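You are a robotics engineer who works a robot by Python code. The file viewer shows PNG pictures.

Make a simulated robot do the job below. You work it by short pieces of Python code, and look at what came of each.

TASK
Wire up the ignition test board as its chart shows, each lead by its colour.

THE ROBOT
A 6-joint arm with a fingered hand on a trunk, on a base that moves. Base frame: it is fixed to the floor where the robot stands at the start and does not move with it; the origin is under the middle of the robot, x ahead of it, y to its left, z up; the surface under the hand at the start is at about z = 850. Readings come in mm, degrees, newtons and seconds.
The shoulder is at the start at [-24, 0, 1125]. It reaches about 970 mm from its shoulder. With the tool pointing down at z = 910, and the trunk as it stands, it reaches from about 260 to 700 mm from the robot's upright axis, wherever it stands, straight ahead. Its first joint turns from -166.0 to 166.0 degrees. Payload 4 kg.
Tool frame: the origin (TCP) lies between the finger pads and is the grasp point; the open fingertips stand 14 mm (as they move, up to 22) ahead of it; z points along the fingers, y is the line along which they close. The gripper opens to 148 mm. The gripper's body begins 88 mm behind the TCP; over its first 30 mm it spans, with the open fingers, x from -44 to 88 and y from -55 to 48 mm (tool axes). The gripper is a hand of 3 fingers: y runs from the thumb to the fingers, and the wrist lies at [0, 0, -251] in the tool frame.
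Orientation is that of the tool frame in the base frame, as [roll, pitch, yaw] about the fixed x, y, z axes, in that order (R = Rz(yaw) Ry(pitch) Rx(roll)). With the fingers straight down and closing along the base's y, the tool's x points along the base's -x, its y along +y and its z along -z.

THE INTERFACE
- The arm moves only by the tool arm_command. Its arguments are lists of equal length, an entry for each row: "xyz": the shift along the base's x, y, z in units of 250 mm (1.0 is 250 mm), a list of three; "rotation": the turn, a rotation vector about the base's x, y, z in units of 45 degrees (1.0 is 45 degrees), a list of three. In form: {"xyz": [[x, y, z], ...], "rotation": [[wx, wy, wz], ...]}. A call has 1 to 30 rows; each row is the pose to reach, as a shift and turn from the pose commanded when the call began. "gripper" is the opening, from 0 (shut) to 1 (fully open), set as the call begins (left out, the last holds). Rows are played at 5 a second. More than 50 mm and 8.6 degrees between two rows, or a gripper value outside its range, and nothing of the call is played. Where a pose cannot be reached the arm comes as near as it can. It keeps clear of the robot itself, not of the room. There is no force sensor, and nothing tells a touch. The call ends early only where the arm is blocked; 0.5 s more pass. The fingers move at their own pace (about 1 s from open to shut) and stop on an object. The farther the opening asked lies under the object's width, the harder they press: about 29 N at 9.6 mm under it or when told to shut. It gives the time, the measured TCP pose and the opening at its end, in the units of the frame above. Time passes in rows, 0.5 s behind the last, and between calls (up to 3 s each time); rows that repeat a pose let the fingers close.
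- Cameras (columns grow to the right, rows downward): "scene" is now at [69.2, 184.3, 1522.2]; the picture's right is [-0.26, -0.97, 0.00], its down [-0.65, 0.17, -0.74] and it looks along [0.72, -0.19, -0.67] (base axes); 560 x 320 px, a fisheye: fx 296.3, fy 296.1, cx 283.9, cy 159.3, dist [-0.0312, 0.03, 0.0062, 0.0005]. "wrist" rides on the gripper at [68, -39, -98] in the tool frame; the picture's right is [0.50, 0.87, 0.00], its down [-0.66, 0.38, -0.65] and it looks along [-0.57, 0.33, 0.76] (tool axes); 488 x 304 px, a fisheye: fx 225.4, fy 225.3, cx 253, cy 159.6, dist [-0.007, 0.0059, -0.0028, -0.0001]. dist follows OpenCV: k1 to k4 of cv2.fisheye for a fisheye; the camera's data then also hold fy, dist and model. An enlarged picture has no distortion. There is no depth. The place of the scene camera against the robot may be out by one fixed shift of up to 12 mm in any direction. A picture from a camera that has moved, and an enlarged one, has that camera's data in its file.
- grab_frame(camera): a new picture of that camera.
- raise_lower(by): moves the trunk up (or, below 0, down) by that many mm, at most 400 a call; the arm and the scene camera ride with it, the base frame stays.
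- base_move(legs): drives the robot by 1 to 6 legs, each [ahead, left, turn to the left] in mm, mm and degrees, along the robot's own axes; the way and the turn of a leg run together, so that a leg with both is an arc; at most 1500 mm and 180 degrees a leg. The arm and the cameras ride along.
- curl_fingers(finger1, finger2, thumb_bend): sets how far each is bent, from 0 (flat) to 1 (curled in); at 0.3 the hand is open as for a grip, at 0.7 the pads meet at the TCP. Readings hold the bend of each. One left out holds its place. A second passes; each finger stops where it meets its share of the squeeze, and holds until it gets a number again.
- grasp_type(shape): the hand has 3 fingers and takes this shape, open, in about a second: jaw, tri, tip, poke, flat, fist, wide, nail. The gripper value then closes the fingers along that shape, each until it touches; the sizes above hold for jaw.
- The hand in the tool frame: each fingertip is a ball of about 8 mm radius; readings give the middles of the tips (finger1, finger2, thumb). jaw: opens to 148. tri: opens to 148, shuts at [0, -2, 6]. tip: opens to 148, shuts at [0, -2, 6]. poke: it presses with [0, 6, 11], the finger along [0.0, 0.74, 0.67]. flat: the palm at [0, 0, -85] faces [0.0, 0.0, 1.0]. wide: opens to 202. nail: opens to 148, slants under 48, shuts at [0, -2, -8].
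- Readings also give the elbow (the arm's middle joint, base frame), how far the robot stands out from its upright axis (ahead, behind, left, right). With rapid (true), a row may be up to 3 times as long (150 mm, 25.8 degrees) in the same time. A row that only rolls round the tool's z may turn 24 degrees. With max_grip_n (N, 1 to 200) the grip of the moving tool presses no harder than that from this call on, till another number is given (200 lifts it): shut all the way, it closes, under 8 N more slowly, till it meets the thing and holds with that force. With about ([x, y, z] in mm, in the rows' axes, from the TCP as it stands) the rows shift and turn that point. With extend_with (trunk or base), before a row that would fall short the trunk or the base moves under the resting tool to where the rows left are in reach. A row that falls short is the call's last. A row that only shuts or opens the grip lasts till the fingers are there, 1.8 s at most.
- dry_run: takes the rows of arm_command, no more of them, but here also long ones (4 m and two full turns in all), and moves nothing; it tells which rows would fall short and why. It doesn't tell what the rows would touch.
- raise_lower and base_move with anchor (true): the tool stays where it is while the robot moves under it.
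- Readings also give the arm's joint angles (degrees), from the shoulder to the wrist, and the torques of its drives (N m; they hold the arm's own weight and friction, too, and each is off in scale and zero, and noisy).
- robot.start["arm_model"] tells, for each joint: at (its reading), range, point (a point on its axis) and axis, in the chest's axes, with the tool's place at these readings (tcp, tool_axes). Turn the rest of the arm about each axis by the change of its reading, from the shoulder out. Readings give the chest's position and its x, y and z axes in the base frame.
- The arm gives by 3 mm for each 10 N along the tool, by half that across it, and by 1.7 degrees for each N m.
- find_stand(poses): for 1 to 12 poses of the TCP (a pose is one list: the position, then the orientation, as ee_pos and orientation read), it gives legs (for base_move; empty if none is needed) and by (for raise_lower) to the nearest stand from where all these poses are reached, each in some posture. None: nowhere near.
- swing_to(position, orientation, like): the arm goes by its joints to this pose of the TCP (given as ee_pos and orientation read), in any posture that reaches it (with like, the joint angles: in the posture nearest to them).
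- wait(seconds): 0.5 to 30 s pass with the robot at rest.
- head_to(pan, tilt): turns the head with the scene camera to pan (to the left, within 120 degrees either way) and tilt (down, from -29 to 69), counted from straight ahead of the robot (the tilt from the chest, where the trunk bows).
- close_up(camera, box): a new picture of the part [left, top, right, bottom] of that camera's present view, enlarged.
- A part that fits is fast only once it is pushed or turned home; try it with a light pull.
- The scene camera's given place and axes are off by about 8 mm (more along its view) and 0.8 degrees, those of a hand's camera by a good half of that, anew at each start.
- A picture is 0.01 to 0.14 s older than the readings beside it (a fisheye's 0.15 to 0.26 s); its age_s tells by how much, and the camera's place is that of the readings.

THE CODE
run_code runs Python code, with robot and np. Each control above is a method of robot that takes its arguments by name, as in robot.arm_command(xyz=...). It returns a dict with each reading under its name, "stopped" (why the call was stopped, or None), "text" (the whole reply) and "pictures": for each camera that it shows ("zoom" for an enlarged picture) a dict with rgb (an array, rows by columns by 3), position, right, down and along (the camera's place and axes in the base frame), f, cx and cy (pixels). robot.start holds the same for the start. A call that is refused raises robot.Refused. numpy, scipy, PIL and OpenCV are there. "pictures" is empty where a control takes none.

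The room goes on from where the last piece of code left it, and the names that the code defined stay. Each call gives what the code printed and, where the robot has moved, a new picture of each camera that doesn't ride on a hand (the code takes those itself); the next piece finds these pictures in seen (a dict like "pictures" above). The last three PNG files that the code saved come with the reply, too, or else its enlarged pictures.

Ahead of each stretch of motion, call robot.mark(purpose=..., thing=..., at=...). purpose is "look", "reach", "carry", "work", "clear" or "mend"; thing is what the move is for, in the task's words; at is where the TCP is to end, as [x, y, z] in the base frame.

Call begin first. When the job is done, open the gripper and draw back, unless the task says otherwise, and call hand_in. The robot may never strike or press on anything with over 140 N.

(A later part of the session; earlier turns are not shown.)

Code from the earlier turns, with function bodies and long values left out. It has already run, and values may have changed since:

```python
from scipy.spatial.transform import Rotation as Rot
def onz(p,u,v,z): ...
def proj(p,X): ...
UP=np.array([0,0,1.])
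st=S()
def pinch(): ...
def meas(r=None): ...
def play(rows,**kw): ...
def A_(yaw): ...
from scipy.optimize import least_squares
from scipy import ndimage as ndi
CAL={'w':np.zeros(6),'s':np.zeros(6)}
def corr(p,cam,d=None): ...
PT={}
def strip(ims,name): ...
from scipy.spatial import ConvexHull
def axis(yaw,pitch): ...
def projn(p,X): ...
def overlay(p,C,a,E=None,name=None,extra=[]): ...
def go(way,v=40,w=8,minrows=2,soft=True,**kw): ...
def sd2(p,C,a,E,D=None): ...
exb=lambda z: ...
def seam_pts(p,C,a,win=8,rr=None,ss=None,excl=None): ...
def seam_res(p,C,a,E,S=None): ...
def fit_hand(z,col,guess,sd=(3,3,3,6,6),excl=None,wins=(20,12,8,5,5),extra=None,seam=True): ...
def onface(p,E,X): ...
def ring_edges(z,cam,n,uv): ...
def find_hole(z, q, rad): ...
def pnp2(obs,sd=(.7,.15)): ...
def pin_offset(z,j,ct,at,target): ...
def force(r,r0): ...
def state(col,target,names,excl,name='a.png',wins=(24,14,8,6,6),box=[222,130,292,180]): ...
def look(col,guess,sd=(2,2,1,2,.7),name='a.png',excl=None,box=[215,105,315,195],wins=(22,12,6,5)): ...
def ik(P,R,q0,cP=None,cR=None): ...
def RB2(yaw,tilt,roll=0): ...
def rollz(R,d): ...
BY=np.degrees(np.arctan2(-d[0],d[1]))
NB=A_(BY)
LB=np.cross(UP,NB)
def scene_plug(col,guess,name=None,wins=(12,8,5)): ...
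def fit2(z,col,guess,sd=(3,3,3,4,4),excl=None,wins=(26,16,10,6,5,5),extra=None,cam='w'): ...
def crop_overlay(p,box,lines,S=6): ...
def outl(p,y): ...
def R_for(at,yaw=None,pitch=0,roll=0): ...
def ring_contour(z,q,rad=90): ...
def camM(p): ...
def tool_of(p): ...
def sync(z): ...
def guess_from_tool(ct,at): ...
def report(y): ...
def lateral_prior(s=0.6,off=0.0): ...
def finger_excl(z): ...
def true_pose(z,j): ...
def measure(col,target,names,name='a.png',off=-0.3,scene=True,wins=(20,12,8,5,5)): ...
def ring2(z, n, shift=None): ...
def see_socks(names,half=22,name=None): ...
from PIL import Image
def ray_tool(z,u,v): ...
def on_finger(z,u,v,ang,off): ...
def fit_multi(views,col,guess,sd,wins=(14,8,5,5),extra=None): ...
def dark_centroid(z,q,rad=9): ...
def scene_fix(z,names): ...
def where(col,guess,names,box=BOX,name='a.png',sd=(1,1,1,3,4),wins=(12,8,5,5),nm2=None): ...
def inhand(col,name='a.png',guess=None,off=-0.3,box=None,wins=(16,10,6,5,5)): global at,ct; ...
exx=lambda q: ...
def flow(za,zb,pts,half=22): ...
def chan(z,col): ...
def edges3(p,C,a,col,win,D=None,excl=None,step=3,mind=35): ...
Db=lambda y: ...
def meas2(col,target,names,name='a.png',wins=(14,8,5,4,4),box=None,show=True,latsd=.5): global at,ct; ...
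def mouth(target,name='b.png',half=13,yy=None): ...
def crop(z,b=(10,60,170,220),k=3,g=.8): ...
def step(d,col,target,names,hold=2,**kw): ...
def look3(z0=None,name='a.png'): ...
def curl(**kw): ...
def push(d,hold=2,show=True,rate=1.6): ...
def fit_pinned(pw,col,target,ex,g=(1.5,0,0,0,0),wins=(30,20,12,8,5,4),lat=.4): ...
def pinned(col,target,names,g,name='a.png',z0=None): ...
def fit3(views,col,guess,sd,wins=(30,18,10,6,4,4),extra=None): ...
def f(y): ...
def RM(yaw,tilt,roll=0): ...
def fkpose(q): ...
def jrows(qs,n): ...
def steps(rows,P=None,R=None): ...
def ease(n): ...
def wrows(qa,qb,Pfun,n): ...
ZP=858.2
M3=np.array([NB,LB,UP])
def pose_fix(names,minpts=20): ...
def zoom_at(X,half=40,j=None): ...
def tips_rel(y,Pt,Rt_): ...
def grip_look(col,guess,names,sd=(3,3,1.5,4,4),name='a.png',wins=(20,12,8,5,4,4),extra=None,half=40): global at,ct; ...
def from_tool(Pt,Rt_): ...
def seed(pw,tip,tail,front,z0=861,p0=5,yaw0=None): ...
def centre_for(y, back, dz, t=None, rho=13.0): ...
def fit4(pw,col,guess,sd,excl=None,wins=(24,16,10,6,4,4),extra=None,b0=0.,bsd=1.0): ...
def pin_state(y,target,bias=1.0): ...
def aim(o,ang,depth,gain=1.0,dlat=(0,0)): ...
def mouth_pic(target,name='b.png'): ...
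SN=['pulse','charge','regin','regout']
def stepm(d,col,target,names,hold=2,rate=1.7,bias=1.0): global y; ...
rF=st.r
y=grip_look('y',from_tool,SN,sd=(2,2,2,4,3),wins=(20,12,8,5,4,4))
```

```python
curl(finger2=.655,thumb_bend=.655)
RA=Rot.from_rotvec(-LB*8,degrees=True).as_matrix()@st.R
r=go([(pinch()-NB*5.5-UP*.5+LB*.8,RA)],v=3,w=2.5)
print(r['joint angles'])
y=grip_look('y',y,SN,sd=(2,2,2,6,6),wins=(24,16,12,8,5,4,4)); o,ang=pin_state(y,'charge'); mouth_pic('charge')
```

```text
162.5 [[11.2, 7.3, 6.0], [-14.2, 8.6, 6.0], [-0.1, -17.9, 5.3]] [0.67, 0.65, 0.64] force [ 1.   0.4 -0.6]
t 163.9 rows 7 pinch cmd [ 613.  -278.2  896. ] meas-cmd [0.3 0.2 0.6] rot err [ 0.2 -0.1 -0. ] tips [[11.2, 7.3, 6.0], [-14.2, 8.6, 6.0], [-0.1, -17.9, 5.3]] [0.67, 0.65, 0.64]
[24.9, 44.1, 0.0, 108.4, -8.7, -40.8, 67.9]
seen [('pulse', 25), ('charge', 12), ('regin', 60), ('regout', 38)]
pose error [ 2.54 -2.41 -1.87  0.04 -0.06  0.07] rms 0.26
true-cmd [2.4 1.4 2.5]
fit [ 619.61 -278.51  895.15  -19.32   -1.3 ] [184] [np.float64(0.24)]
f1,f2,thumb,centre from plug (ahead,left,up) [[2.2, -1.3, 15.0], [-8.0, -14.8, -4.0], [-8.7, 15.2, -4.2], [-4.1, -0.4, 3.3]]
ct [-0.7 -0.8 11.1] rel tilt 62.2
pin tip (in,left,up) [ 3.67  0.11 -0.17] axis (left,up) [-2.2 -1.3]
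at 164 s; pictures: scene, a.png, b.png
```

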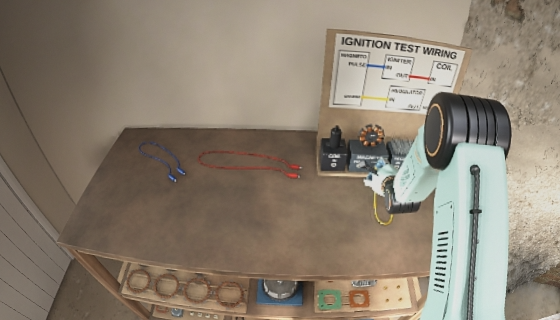

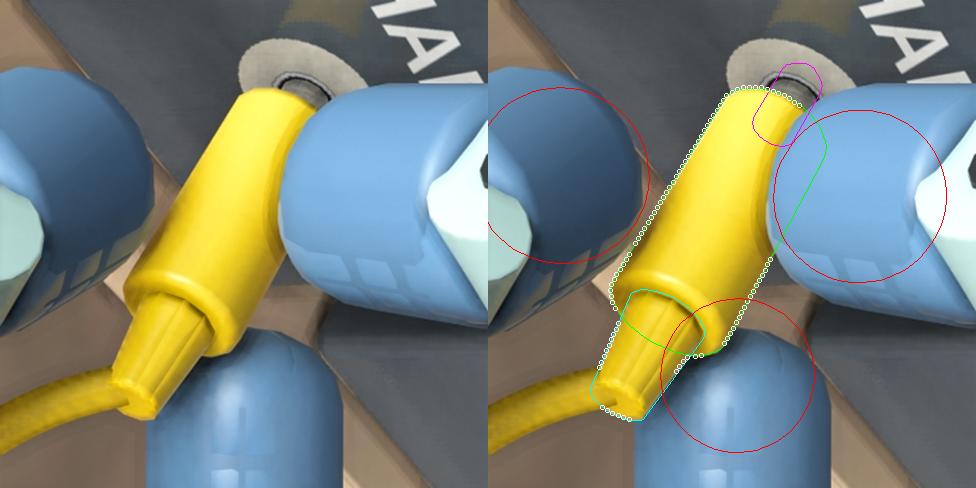

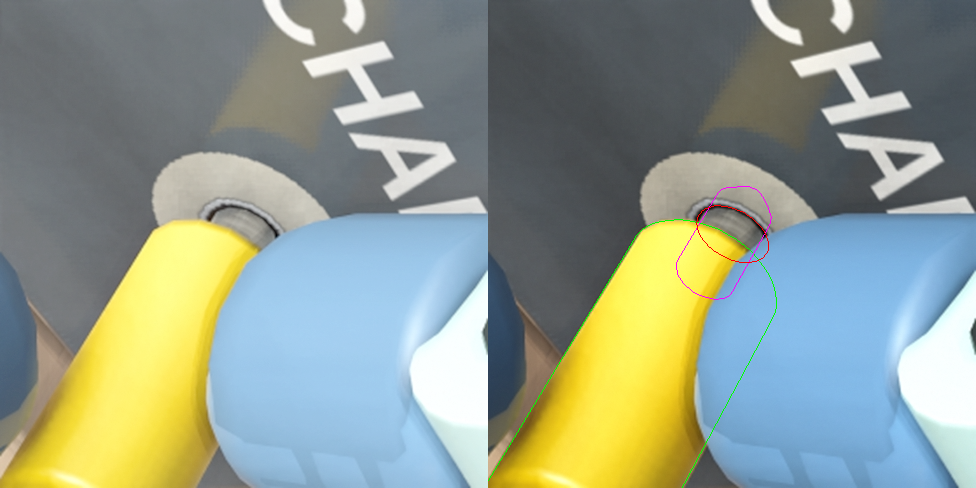

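```python
r=go([(pinch()-UP*1.2-LB*.5,st.R)],v=3,minrows=1)
curl(finger2=.686,thumb_bend=.686)
rF=st.r
o,ang=stepm((3.5,0,0),'y','charge',SN,bias=1.5)
```

```text
t 164.4 rows 2 pinch cmd [ 612.8 -278.7  894.8] meas-cmd [-0.3  0.2  0.8] rot err [ 0.2 -0.1 -0. ] tips [[11.2, 7.3, 6.0], [-14.2, 8.6, 6.0], [-0.1, -17.9, 5.3]] [0.67, 0.65, 0.64]
165.6 [[11.2, 7.3, 6.0], [-10.9, 7.7, 5.7], [0.3, -10.6, 5.3]] [0.67, 0.67, 0.69] force [ 1.3 -0.5  0.2]
t 166.7 rows 5 pinch cmd [ 616.2 -279.7  894.8] meas-cmd [-2.7  0.5 -0. ] rot err [0.3 0.1 0. ] tips [[11.2, 7.3, 6.0], [-10.9, 7.7, 5.7], [-0.2, -11.7, 5.8]] [0.67, 0.67, 0.68]
force [ 7.8  0.5 -2.1] lag [-2.7 -0.4 -0. ]
seen [('pulse', 30), ('regin', 60), ('regout', 44)]
pose error [ 1.04 -1.59 -0.5   0.1  -0.09  0.02] rms 0.24
true-cmd [-0.9  1.5  1.8]
fit [ 619.57 -279.88  895.85  -15.05   -2.27] [87] [np.float64(0.14)]
f1,f2,thumb,centre from plug (ahead,left,up) [[1.8, -0.6, 12.5], [-8.0, -10.9, -4.5], [-6.2, 11.2, -4.5], [-4.2, 0.8, 0.6]]
ct [ 1.   1.1 10. ] rel tilt 62.7
pin tip (in,left,up) [ 4.35  0.16 -0.13] axis (left,up) [ 2.07 -2.27]
at 167 s; pictures: scene, a.png, b.png
```

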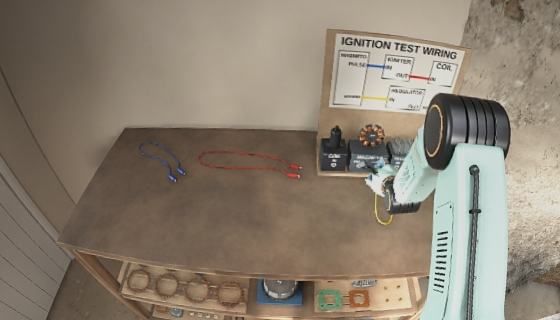

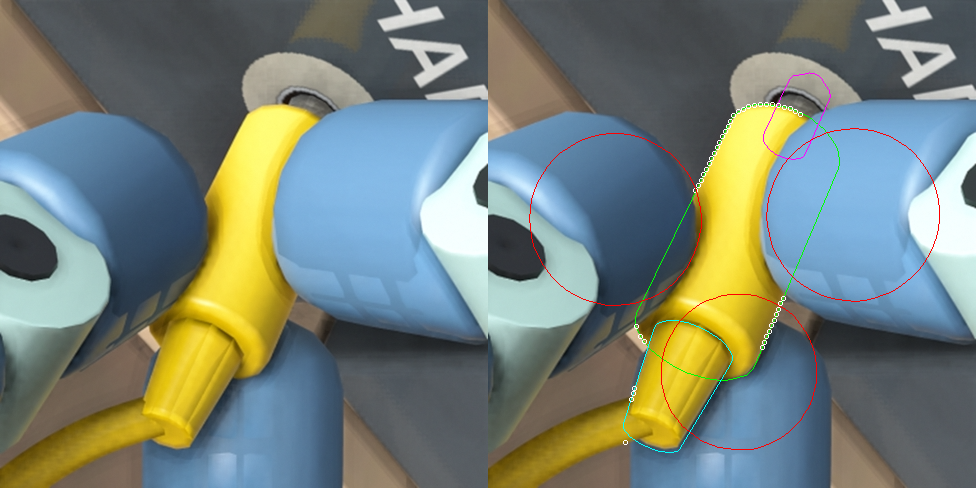

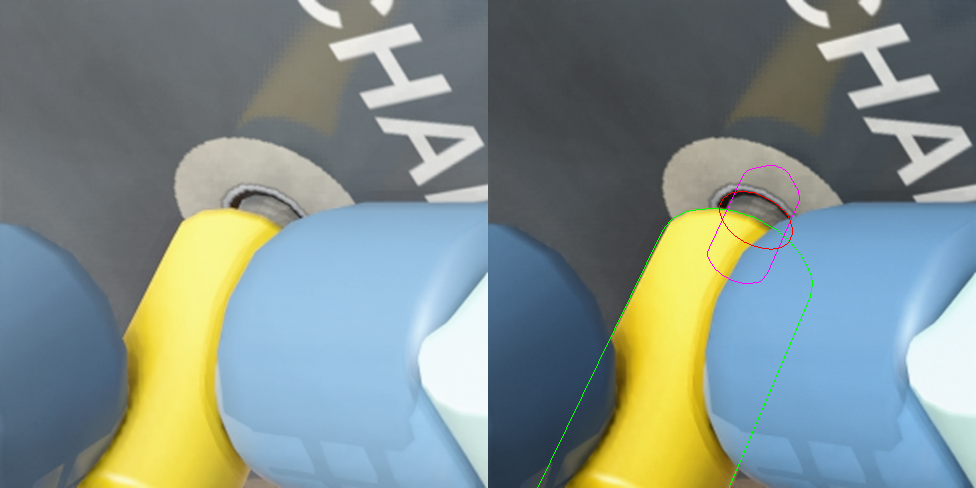

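```python
o,ang=stepm((3.0,.6,0),'y','charge',SN,bias=1.5)
```

```text
t 167.6 rows 4 pinch cmd [ 619.2 -280.   894.8] meas-cmd [-3.6  1.5 -0. ] rot err [ 0.3  0.1 -0.1] tips [[11.2, 7.3, 6.0], [-11.2, 5.7, 5.9], [-0.2, -11.7, 5.8]] [0.67, 0.68, 0.68]
force [5.1 0.4 0.5] lag [-3.8  0.3 -0. ]
seen [('pulse', 21), ('regin', 60), ('regout', 45)]
pose error [ 2.04 -1.01 -0.42  0.11 -0.05  0.05] rms 0.24
true-cmd [-1.6  1.3  1.4]
fit [ 620.81 -280.34  895.18  -14.57   -0.75] [82] [np.float64(0.26)]
f1,f2,thumb,centre from plug (ahead,left,up) [[3.1, -0.2, 12.7], [-7.5, -8.8, -5.2], [-5.2, 11.7, -4.1], [-3.2, 1.3, 1.0]]
ct [0.1 1.3 9.3] rel tilt 61.0
pin tip (in,left,up) [ 5.66  0.26 -0.23] axis (left,up) [ 2.55 -0.75]
at 168 s; pictures: scene, a.png, b.png
```

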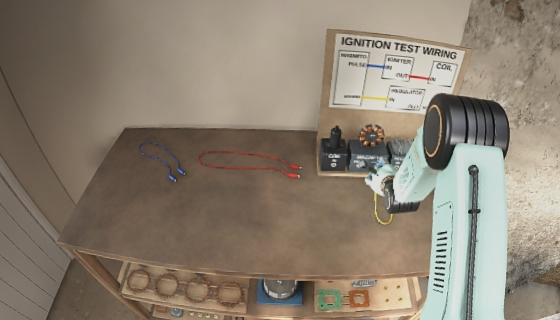

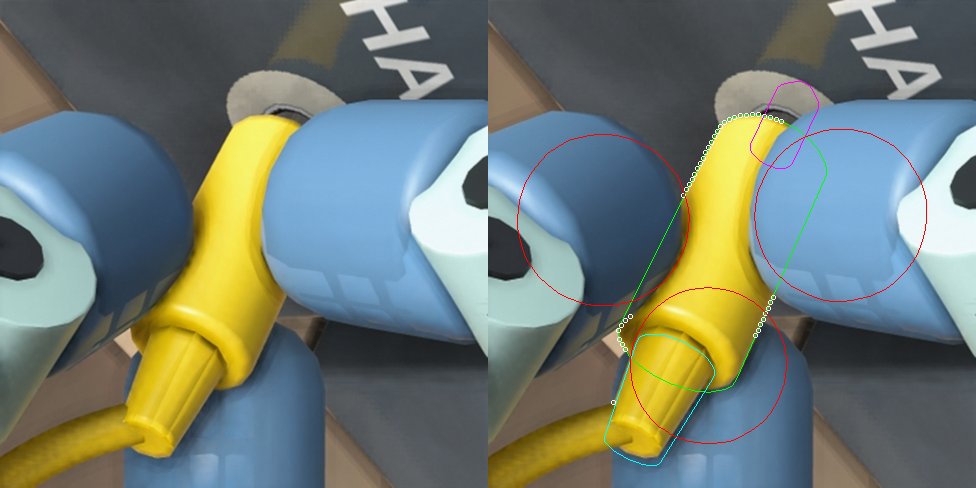

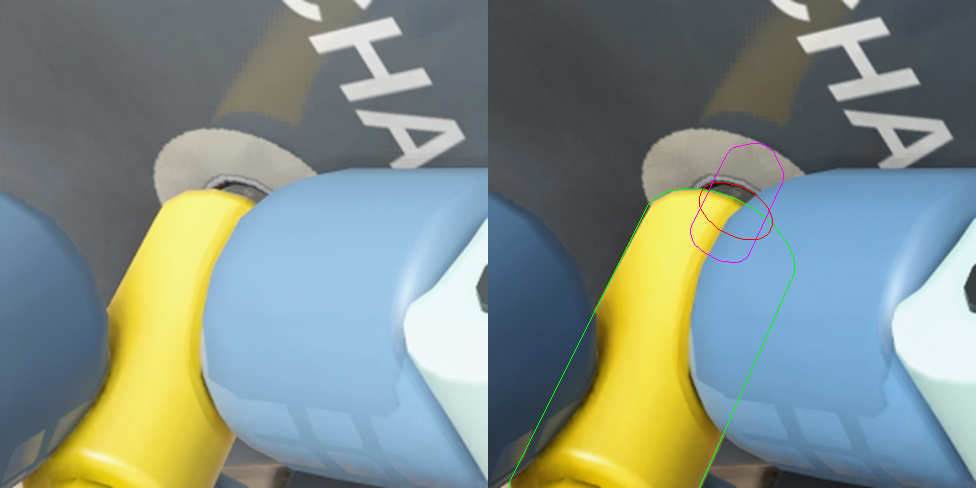

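```python
o,ang=stepm((3.5,.3,0),'y','charge',SN,bias=1.5)
```

```text
t 168.7 rows 5 pinch cmd [ 622.6 -280.8  894.8] meas-cmd [ 0.2 -0.1 -0.1] rot err [ 0.3 -0.  -0. ] tips [[11.2, 7.3, 6.0], [-10.6, 8.1, 6.8], [-0.2, -11.7, 5.8]] [0.67, 0.67, 0.68]
force [-2.2  1.2  3.5] lag [ 0.2 -0.  -0.1]
seen [('pulse', 23), ('regin', 60), ('regout', 50)]
pose error [ 1.78 -0.31 -1.32  0.09 -0.06  0.01] rms 0.26
true-cmd [1.8 1.3 1.5]
fit [ 620.43 -278.92  896.97  -18.47   -5.1 ] [130] [np.float64(0.33)]
f1,f2,thumb,centre from plug (ahead,left,up) [[9.8, -0.7, 11.9], [2.7, -11.9, -5.5], [2.1, 10.5, -5.6], [4.4, 0.3, -0.3]]
ct [-1.6 -0.4  1.8] rel tilt 65.9
pin tip (in,left,up) [ 4.77  0.01 -0.11] axis (left,up) [-1.35 -5.1 ]
at 169 s; pictures: scene, a.png, b.png
```

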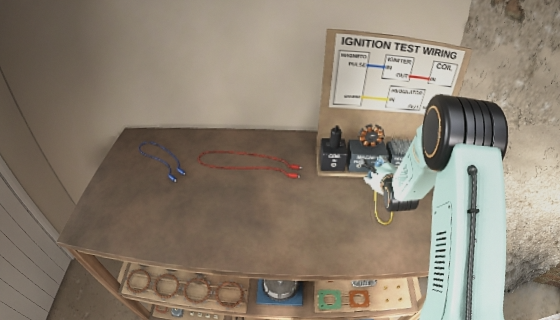

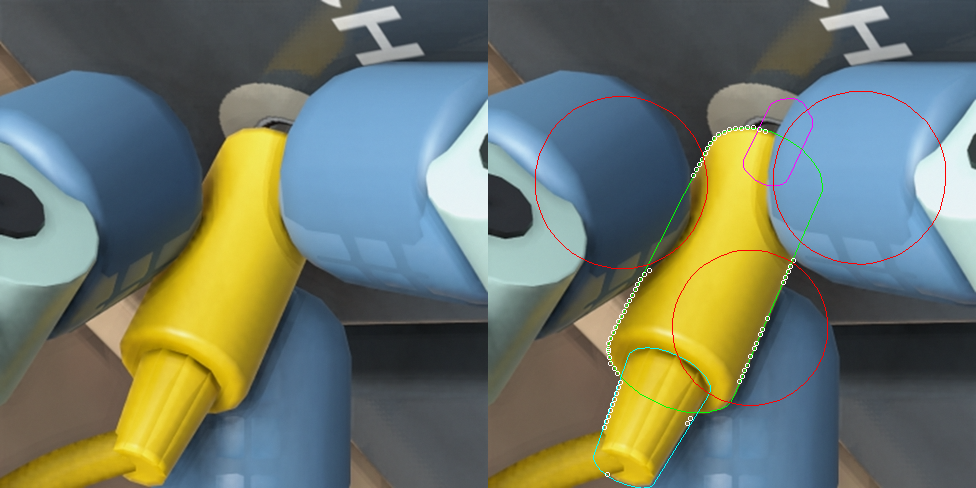

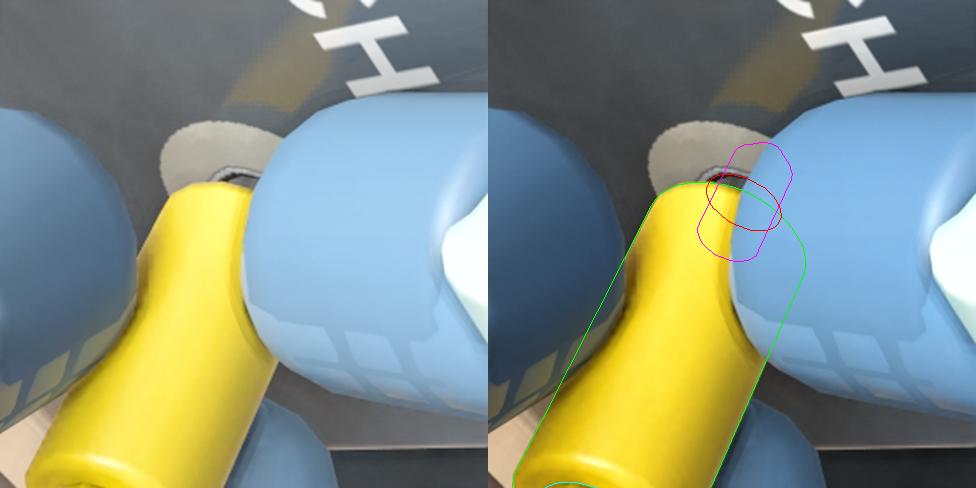

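```python
curl(finger2=.655,thumb_bend=.655)
p0=pinch()
r=go([(p0-NB*10+UP*1.5,st.R),(p0-NB*27+UP*3.6-LB*.5,st.R)],v=8)
def socket_pose(target,depth): return np.r_[PT[target]+NB*(depth-21.6),BY,0]
y=grip_look('y',socket_pose('charge',5),SN,sd=(2,2,2,6,6),wins=(30,20,12,8,5,4,4),half=48); o,ang=pin_state(y,'charge',1.5); mouth_pic('charge')
```

```text
169.8 [[12.1, 7.1, 4.6], [-12.2, 9.1, 6.7], [0.2, -17.8, 5.9]] [0.67, 0.66, 0.65] force [-1.2  0.6 -0.2]
t 171.2 rows 7 pinch cmd [ 596.7 -273.3  898.4] meas-cmd [0.5 0.4 0.3] rot err [ 0.2 -0.1 -0.1] tips [[12.1, 7.1, 4.6], [-15.5, 9.4, 5.8], [0.2, -17.8, 5.9]] [0.67, 0.65, 0.65]
seen [('pulse', 59), ('regout', 39)]
pose error [ 1.1  -1.94  0.82  0.09 -0.03  0.02] rms 0.17
true-cmd [3.  1.8 2.2]
fit [ 621.09 -280.05  894.52  -18.19   -1.63] [146] [np.float64(0.2)]
f1,f2,thumb,centre from plug (ahead,left,up) [[-17.3, 0.2, 18.5], [-27.2, -15.0, -2.5], [-26.1, 16.4, -2.1], [-22.5, 0.6, 5.4]]
ct [ 4.9  2.8 28.4] rel tilt 62.5
pin tip (in,left,up) [ 5.94 -0.68 -1.18] axis (left,up) [-1.07 -1.63]
at 171 s; pictures: scene, a.png, b.png
```

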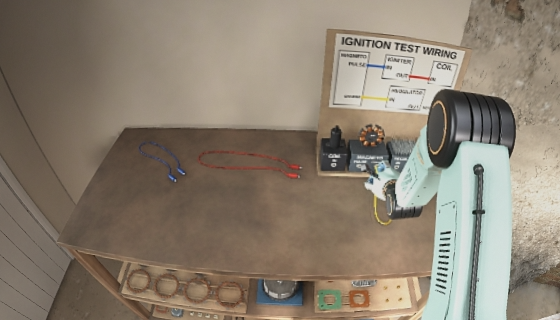

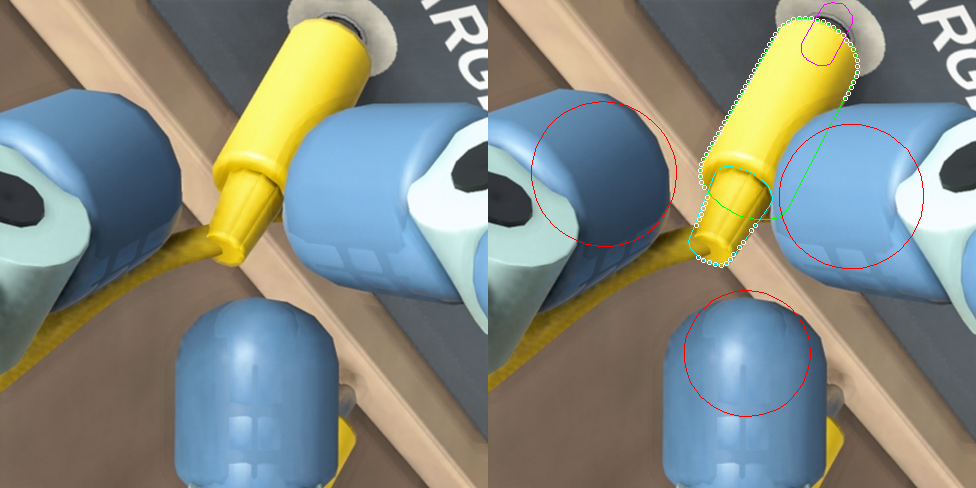

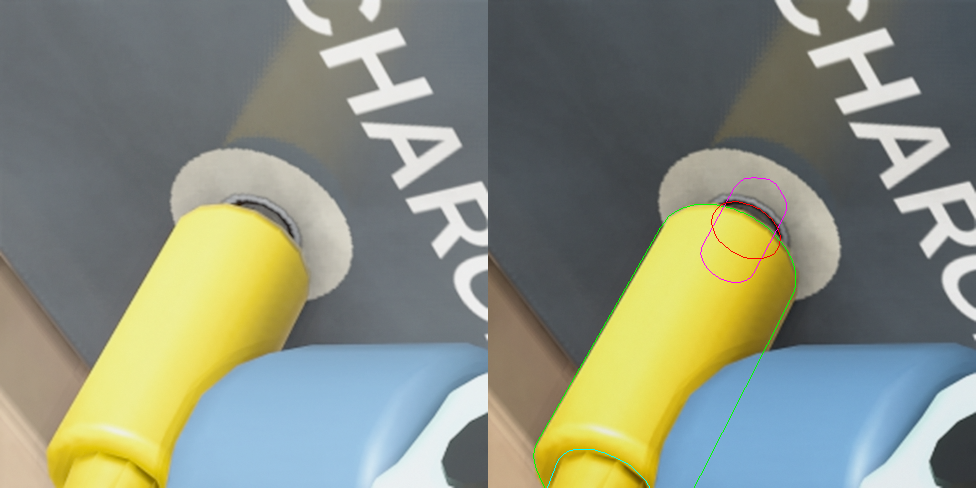

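```python
r=go([(pinch()+NB*3-UP*1.1-LB*.6,st.R)],v=3,minrows=1)
curl(finger2=.694,thumb_bend=.694)
rF=st.r
def step_sock(d,col,target,names,depth,hold=2,rate=1.7):
    global y
    P=st.P+M3.T@np.array(d,float); n=max(1,int(np.ceil(np.linalg.norm(d)/rate)))
    r=play([(st.P+(P-st.P)*(i+1)/n,st.R) for i in range(n)]+[(P,st.R)]*hold)
    print('force',force(r,rF),'lag',M3@(meas()[0]-pinch()))
    y=grip_look(col,socket_pose(target,depth),names,sd=(2,1,1,4,4),wins=(24,16,10,6,4,4),half=48); o,ang=pin_state(y,target,0); mouth_pic(target); return o,ang
o,ang=step_sock((6,0,0),'y','charge',SN,5.5)
```

```text
t 171.9 rows 3 pinch cmd [ 599.4 -274.8  897.3] meas-cmd [-0.8 -0.7  0.1] rot err [ 0.3 -0.  -0. ] tips [[12.1, 7.1, 4.6], [-15.5, 9.4, 5.8], [0.2, -17.8, 5.9]] [0.67, 0.65, 0.65]
173.2 [[12.1, 7.1, 4.6], [-8.3, 4.7, 6.4], [-0.1, -11.5, 6.4]] [0.67, 0.7, 0.69] force [-0.5  0.9 -0.6]
t 175.0 rows 6 pinch cmd [ 605.1 -276.5  897.3] meas-cmd [ 0.2 -0.6  0.4] rot err [ 0.2 -0.1 -0.1] tips [[12.1, 7.1, 4.6], [-10.1, 5.8, 6.7], [-0.1, -11.5, 6.4]] [0.67, 0.68, 0.68]
force [ 2.1 -0.4 -0.7] lag [ 0.4 -0.5  0.4]
seen [('pulse', 29), ('regin', 38), ('regout', 38)]
pose error [ 2.55 -1.29 -0.23  0.03 -0.05  0.04] rms 0.25
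true-cmd [1.8 1.1 1.9]
fit [ 620.88 -280.92  894.95  -14.87   -1.84] [87] [np.float64(0.2)]
f1,f2,thumb,centre from plug (ahead,left,up) [[-9.5, 0.5, 16.9], [-17.6, -8.5, -1.9], [-16.1, 11.4, -1.4], [-14.7, 1.3, 3.8]]
ct [ 2.9  1.7 20.8] rel tilt 62.3
pin tip (in,left,up) [4.96 0.33 0.04] axis (left,up) [ 2.25 -1.84]
at 175 s; pictures: scene, a.png, b.png
```

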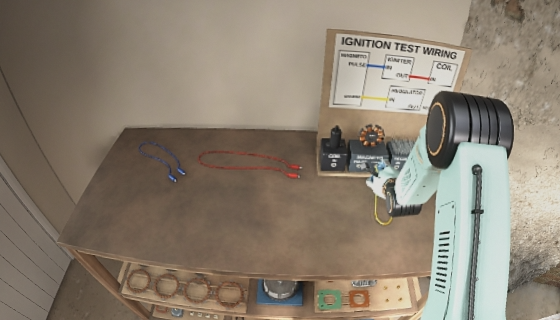

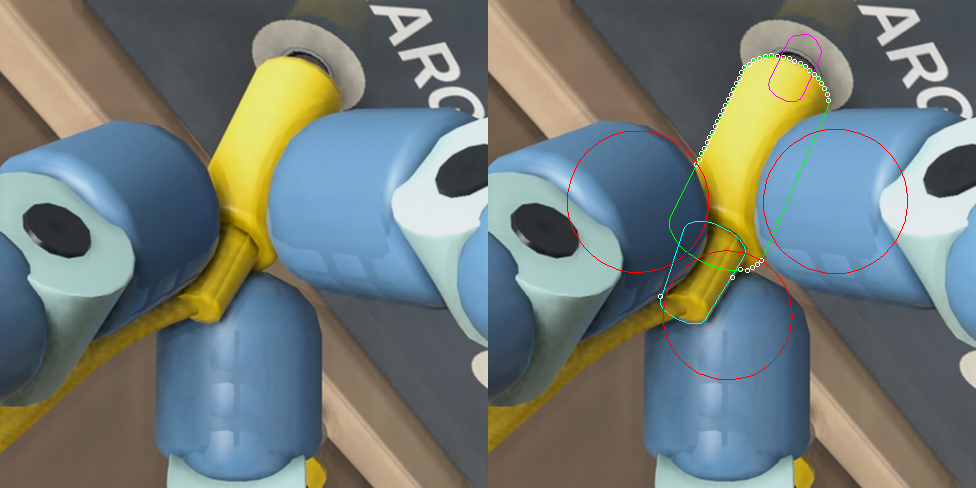

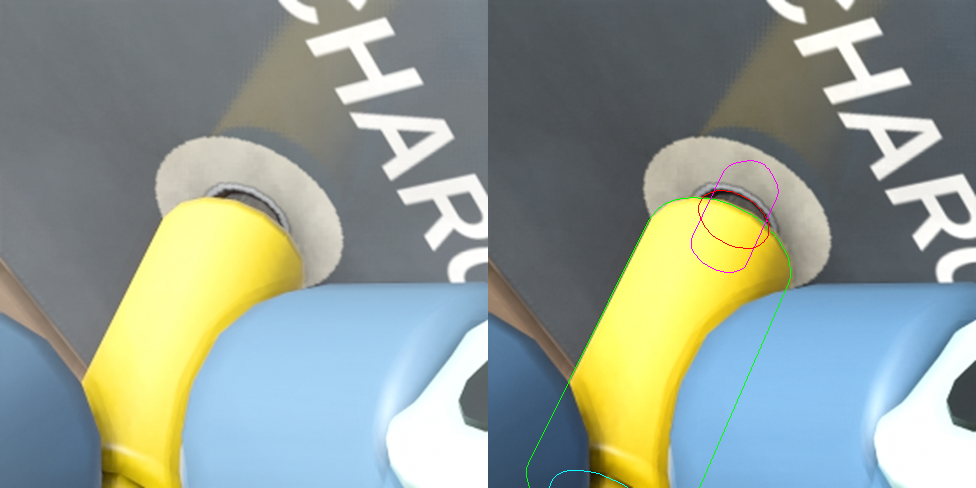

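```python
o,ang=step_sock((4,-.3,.3),'y','charge',SN,5.5)
```

```text
t 176.5 rows 5 pinch cmd [ 608.8 -278.   897.6] meas-cmd [-1.4  2.7  0.1] rot err [0.2 0.3 0.1] tips [[12.1, 7.1, 4.6], [-9.1, 7.4, 6.5], [0.3, -9.6, 5.8]] [0.67, 0.68, 0.69]
force [ 7.4 -1.7 -0.7] lag [-2.2  2.2  0.1]
seen [('pulse', 34), ('regin', 44), ('regout', 44)]
pose error [ 1.92 -1.48  0.12  0.07 -0.05 -0.03] rms 0.26
true-cmd [-0.7  2.3  1.3]
fit [ 621.36 -280.54  894.67  -16.36   -1.86] [80] [np.float64(0.32)]
f1,f2,thumb,centre from plug (ahead,left,up) [[-8.4, 0.6, 16.9], [-15.8, -9.5, -0.3], [-15.3, 9.9, -0.0], [-13.6, 1.3, 3.8]]
ct [ 2.3  1.9 19.8] rel tilt 62.4
pin tip (in,left,up) [ 5.32  0.28 -0.24] axis (left,up) [ 0.76 -1.86]
at 176 s; pictures: scene, a.png, b.png
```

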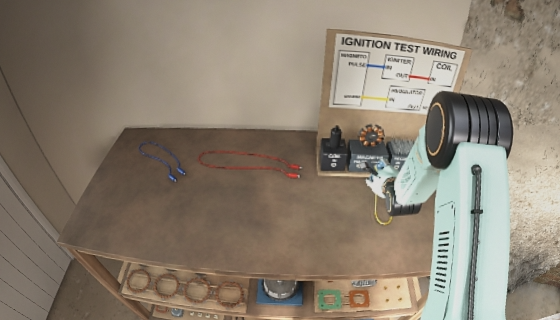

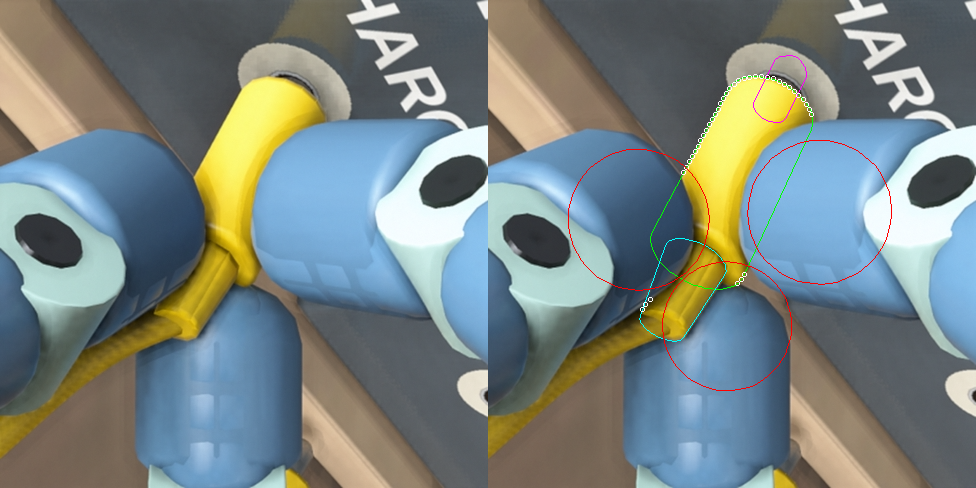

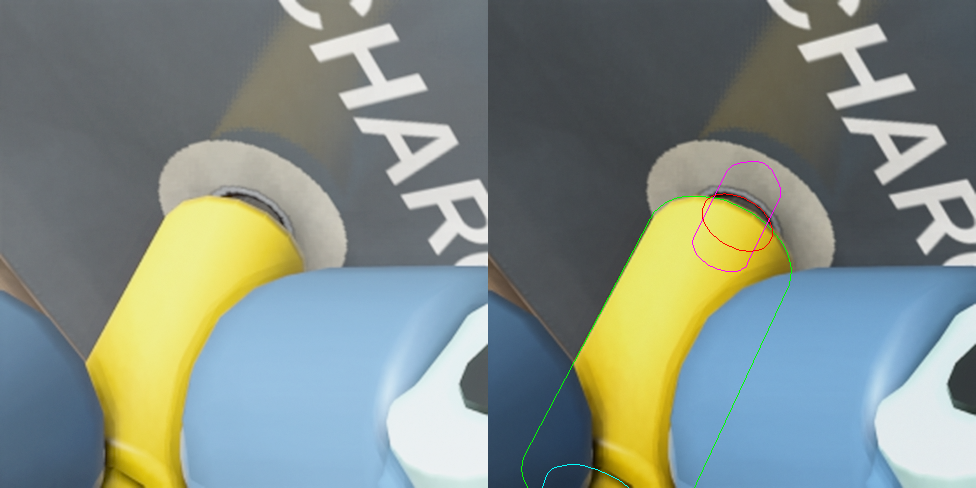

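```python
o,ang=step_sock((4,-.3,0),'y','charge',SN,6.5)
```

```text
t 178.0 rows 5 pinch cmd [ 612.6 -279.5  897.6] meas-cmd [-1.9  0.6 -0.8] rot err [0.4 0.4 0.2] tips [[12.1, 7.1, 4.6], [-8.5, 4.6, 6.9], [0.0, -11.5, 6.3]] [0.67, 0.69, 0.68]
force [ 7.  -0.5  0.6] lag [-2.   0.  -0.8]
seen [('pulse', 27), ('regin', 60), ('regout', 44)]
pose error [ 1.81 -1.25 -2.34  0.11  0.03 -0.  ] rms 0.23
true-cmd [-1.7  1.7  1.4]
fit [ 623.79 -280.61  894.97  -17.04   -0.65] [77] [np.float64(0.21)]
f1,f2,thumb,centre from plug (ahead,left,up) [[-7.3, -1.0, 16.9], [-14.9, -8.5, -1.1], [-14.8, 9.7, -1.2], [-12.8, -0.4, 3.9]]
ct [ 2.9  0.4 19.1] rel tilt 61.2
pin tip (in,left,up) [7.67 0.67 0.51] axis (left,up) [ 0.08 -0.65]
at 178 s; pictures: scene, a.png, b.png
```

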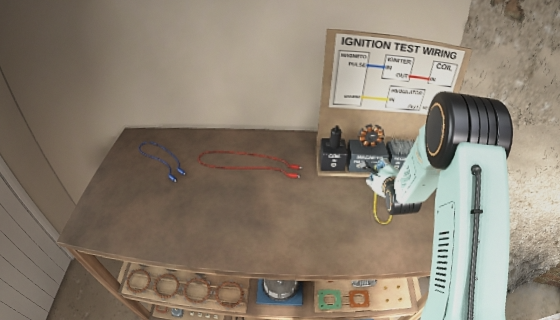

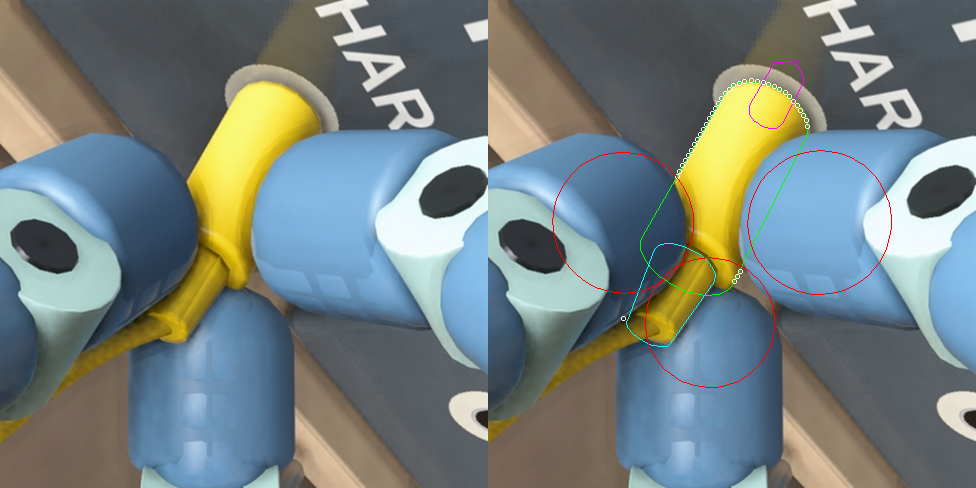

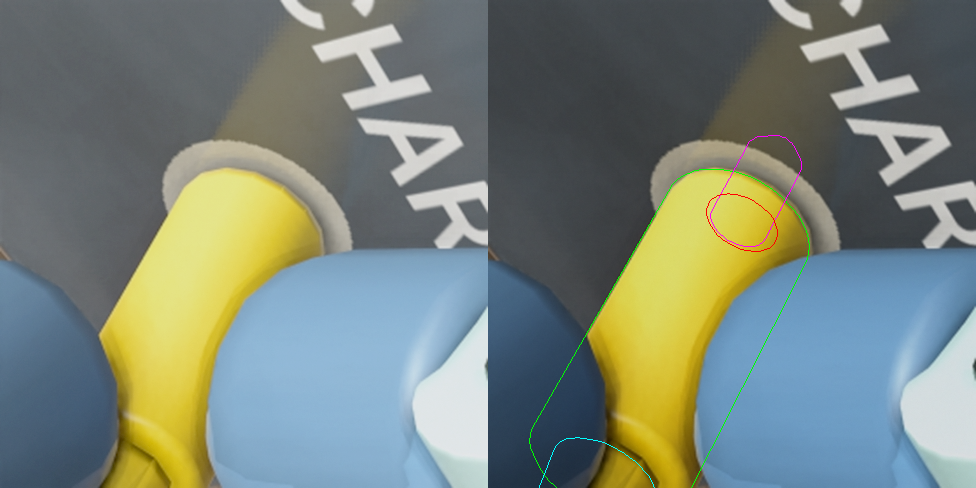

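```python
zprev=st.zm
o,ang=step_sock((3,0,0),'y','charge',SN,8.5)
```

```text
t 179.1 rows 4 pinch cmd [ 615.4 -280.3  897.6] meas-cmd [-4.1  3.2 -0.6] rot err [0.3 0.4 0.2] tips [[12.1, 7.1, 4.6], [-9.9, 7.9, 7.0], [-0.3, -8.7, 7.4]] [0.67, 0.67, 0.7]
force [ 9.7 -3.9  3.8] lag [-4.9  1.8 -0.6]
seen [('pulse', 32), ('regin', 60), ('regout', 40)]
pose error [ 2.13 -1.45 -0.33 -0.   -0.11  0.13] rms 0.26
true-cmd [-3.3  3.1  0.2]
fit [ 624.89 -281.99  894.58  -14.8    -0.93] [75] [np.float64(0.31)]
f1,f2,thumb,centre from plug (ahead,left,up) [[-7.4, 1.7, 16.0], [-15.2, -9.1, -1.7], [-13.1, 10.0, -1.6], [-12.8, 2.5, 3.0]]
ct [ 2.4  3.  18.8] rel tilt 61.1
pin tip (in,left,up) [9.11 0.52 0.01] axis (left,up) [ 2.32 -0.93]
at 179 s; pictures: scene, a.png, b.png
```

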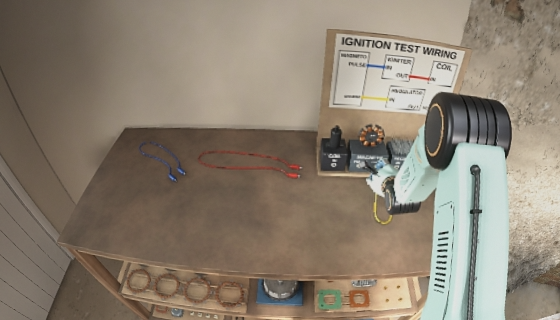

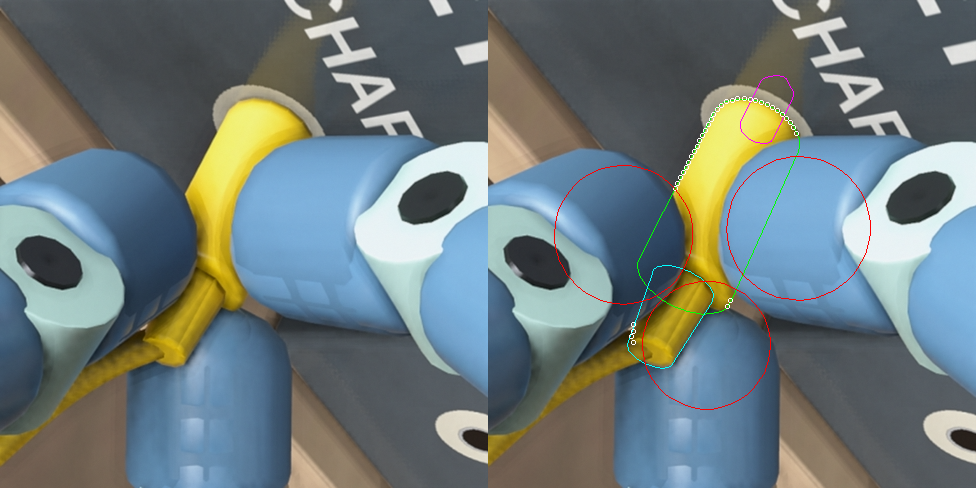

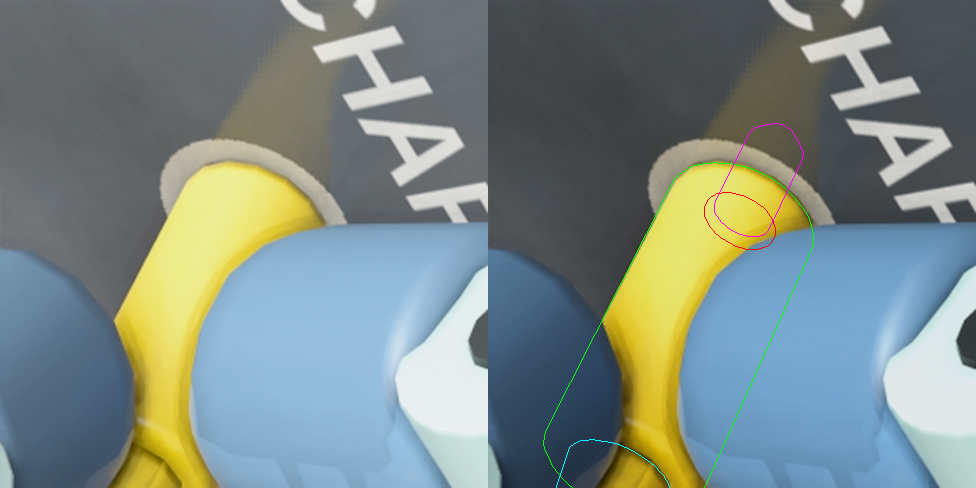

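```python
robot.mark(purpose='clear',thing='yellow lead plug in MAGNETO CHARGE',at=list(map(float,st.P-NB*30+UP*14)))
p0=pinch()
r=go([(p0-NB*12,st.R),(p0-NB*28+UP*8-LB*6,st.R),(p0-NB*36+UP*10-LB*32,RM(-10,58))],v=10,gripper=26/148)
j=pose_fix(SN); z=zoom_at(PT['charge']-15*NB,30); pw=corr(z,'w',CAL['w']+j)
y,E=fit4(pw,'y',socket_pose('charge',8.6),(2,.3,.3,3,3),exb(z),wins=(16,10,6,4,4),bsd=.5); print('depth',M3@(y[:3]+21.6*axis(*y[3:])-PT['charge']))
strip([Image.fromarray(z['rgb']),overlay(pw,y[:3],axis(*y[3:]),None)],'a.png')
zf=robot.grab_frame(camera='wrist')['pictures']['wrist']; Image.fromarray(zf['rgb']).resize((976,608),Image.LANCZOS).save('w.png')
```

```text
t 180.9 rows 9 pinch cmd [ 571.6 -300.3  907.6] meas-cmd [ 0.4 -0.2  0.8] rot err [ 0.  -0.  -0.1] tips [[17.7, 9.3, 6.2], [-18.9, 10.4, 6.3], [0.4, -21.2, 6.3]] [0.63, 0.63, 0.63]
seen [('regout', 60)]
pose error [ 0.42 -2.41 -1.03  0.05  0.03  0.  ] rms 0.18
fit [ 623.26 -281.68  894.69  -15.7    -2.64    0.36] sd [0.74 0.43 0.75 0.17 0.47 0.51] 250 0.33
depth [ 7.5 -0.  -0.5]
at 181 s; pictures: scene, a.png, w.png
```

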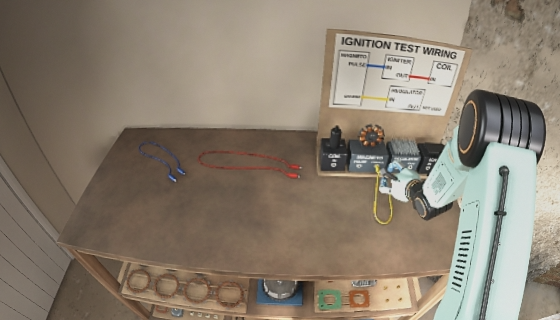

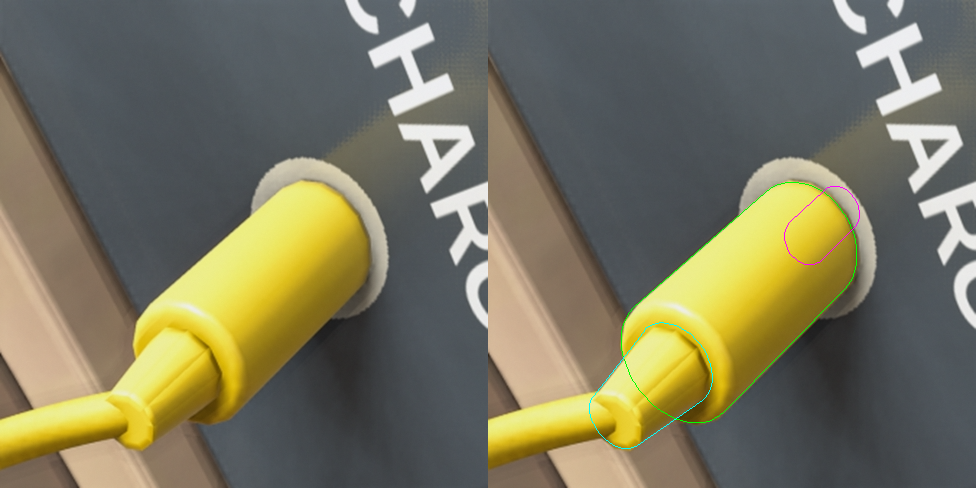

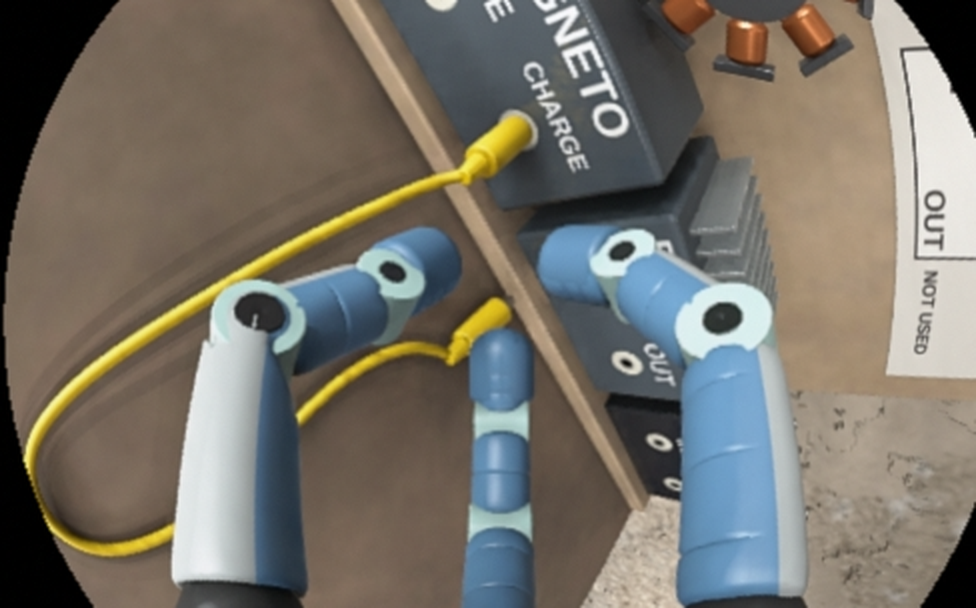

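```python
def ring_edges(p,target,excl_col=None):
    I=p['rgb'].astype(np.float32); g=I.min(2); X=PT[target]+.38*NB; out=[]
    for t in np.radians(np.arange(0,360,4)):
        e=np.cos(t)*LB+np.sin(t)*UP; rr=np.arange(6.9,9.6,.05); q=projn(p,[X+r*e for r in rr])
        if q.min()<2 or q.max()>I.shape[0]-3: continue
        v=ndi.map_coordinates(g,[q[:,1],q[:,0]],order=1); c=np.array([ndi.map_coordinates(I[...,k],[q[:,1],q[:,0]],order=1) for k in range(3)]).T
        d=v[:-8]-v[8:]; k=np.argmax(d)+4
        if k<9 or k>len(rr)-10: continue
        hi,lo=v[k-9],v[k+9]; ch,cl=c[k-9],c[k+9]
        if hi-lo<30 or np.ptp(ch)>.3*ch.max() or np.ptp(cl)>.33*cl.max() or ch[2]>ch[0]+6: continue
        w=v[k-9:k+10]; r=rr[k-9]+.05*(np.clip((w-lo)/(hi-lo),0,1).sum()-.5); out.append(proj(p,X+r*e))
    return np.array(out)
def seat(z,col,target,j,depth=8.6,name=None,show=True):
    p=corr(z,'w',CAL['w']+j); th=np.radians(np.arange(0,360,3)); X=PT[target]+.38*NB
    for it in range(4):
        E=ring_edges(p,target); q=projn(p,[X+8.09*(np.cos(t)*LB+np.sin(t)*UP) for t in th]); eq=ConvexHull(q).equations
        d=least_squares(lambda d:np.r_[((E-d)@eq[:,:2].T+eq[:,2]).max(1),d*.02],[0,0],loss='soft_l1',f_scale=.4).x
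        p=dict(p); p['cx']+=d[0]; p['cy']+=d[1]
    x=np.array([depth,0,0,0,0,0.])
    def pose(x):
        a=axis(BY+x[3],x[4]); return PT[target]+LB*x[1]+UP*x[2]+a*(x[0]-21.6),a
    ex=exb(z) if col!='b' else None
    for win in (20,12,7,4,4):
        Ep=edges3(p,*pose(x),col,win,None,ex); x=least_squares(lambda x:np.r_[(sd2(p,*pose(x),Ep)-x[5])*.4,x[1:3]/.06,x[3:5]/4,x[5]/.4],x,loss='soft_l1',f_scale=.5).x
    with np.printoptions(precision=2): print(target,'depth,left,up,yaw,pitch,bias',x,'ring pts',len(E))
    im=overlay(p,*pose(x),E,None,extra=[(projn(p,[X+8.09*(np.cos(t)*LB+np.sin(t)*UP) for t in th]),'red')])
    if name: im.save(name)
    return x,im
x1,i1=seat(z,'y','charge',j); x2,i2=seat(st.zm,'y','charge',np.array([2.13,-1.45,-.33,0,-.11,.13])); x3,i3=seat(zprev,'y','charge',np.array([1.81,-1.25,-2.34,.11,.03,0]))
strip([i1,i2,i3],'a.png')
```

```text
charge depth,left,up,yaw,pitch,bias [ 8.86 -0.05  0.02  1.58 -2.23  0.65] ring pts 57
charge depth,left,up,yaw,pitch,bias [ 9.24 -0.   -0.    0.85 -2.08 -0.93] ring pts 41
charge depth,left,up,yaw,pitch,bias [ 8.18  0.1  -0.04 -1.21 -2.23 -0.09] ring pts 48
at 181 s; pictures: a.png
```

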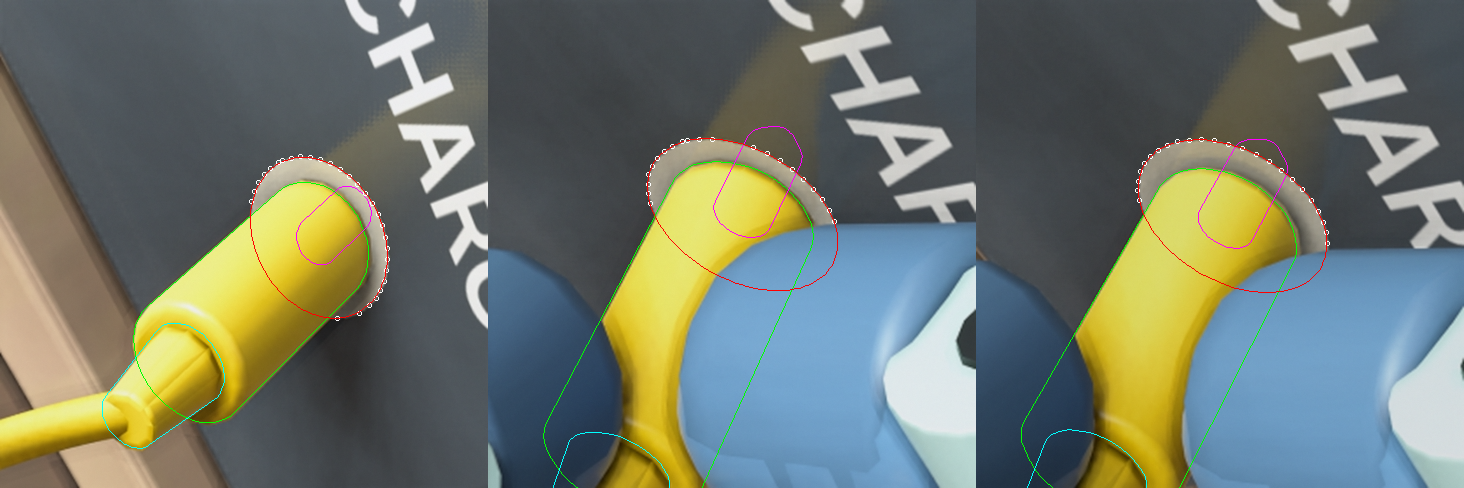

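```python
pf=corr(zf,'w',CAL['w']+j); Xb=onz(pf,243,163,ZP); print(Xb)
z=zoom_at(Xb,30); pw=corr(z,'w',CAL['w']+j); Pt,Rt_=true_pose(z,j)
a=onz(pf,250,154,ZP)-onz(pf,228,180,ZP); g=np.r_[Xb,np.degrees(np.arctan2(a[1],a[0])),0]; print(g)
y,E=fit4(pw,'y',g,(5,5,.05,12,.5),exb(z),wins=(40,30,20,12,8,5,4,4)); tips_rel(y,Pt,Rt_)
a=axis(*y[3:]); print('tip',M3@(y[:3]+21.6*a-PT['regin']))
strip([Image.fromarray(z['rgb']),overlay(pw,y[:3],a,None)],'a.png')
```

```text
[ 585.3 -340.1  858.2]
[ 585.3 -340.1  858.2  -18.2    0. ]
fit [ 584.14 -338.65  858.2   -24.23   -0.2     0.6 ] sd [0.05 0.06 0.05 0.27 0.38 0.28] 191 0.24
f1,f2,thumb,centre from plug (ahead,left,up) [[-16.1, 35.8, 67.0], [-27.1, 13.1, 40.4], [-35.8, 49.1, 41.2], [-26.2, 32.4, 50.1]]
tip [-13.3   1.8 -36.1]
at 181 s; pictures: a.png
```

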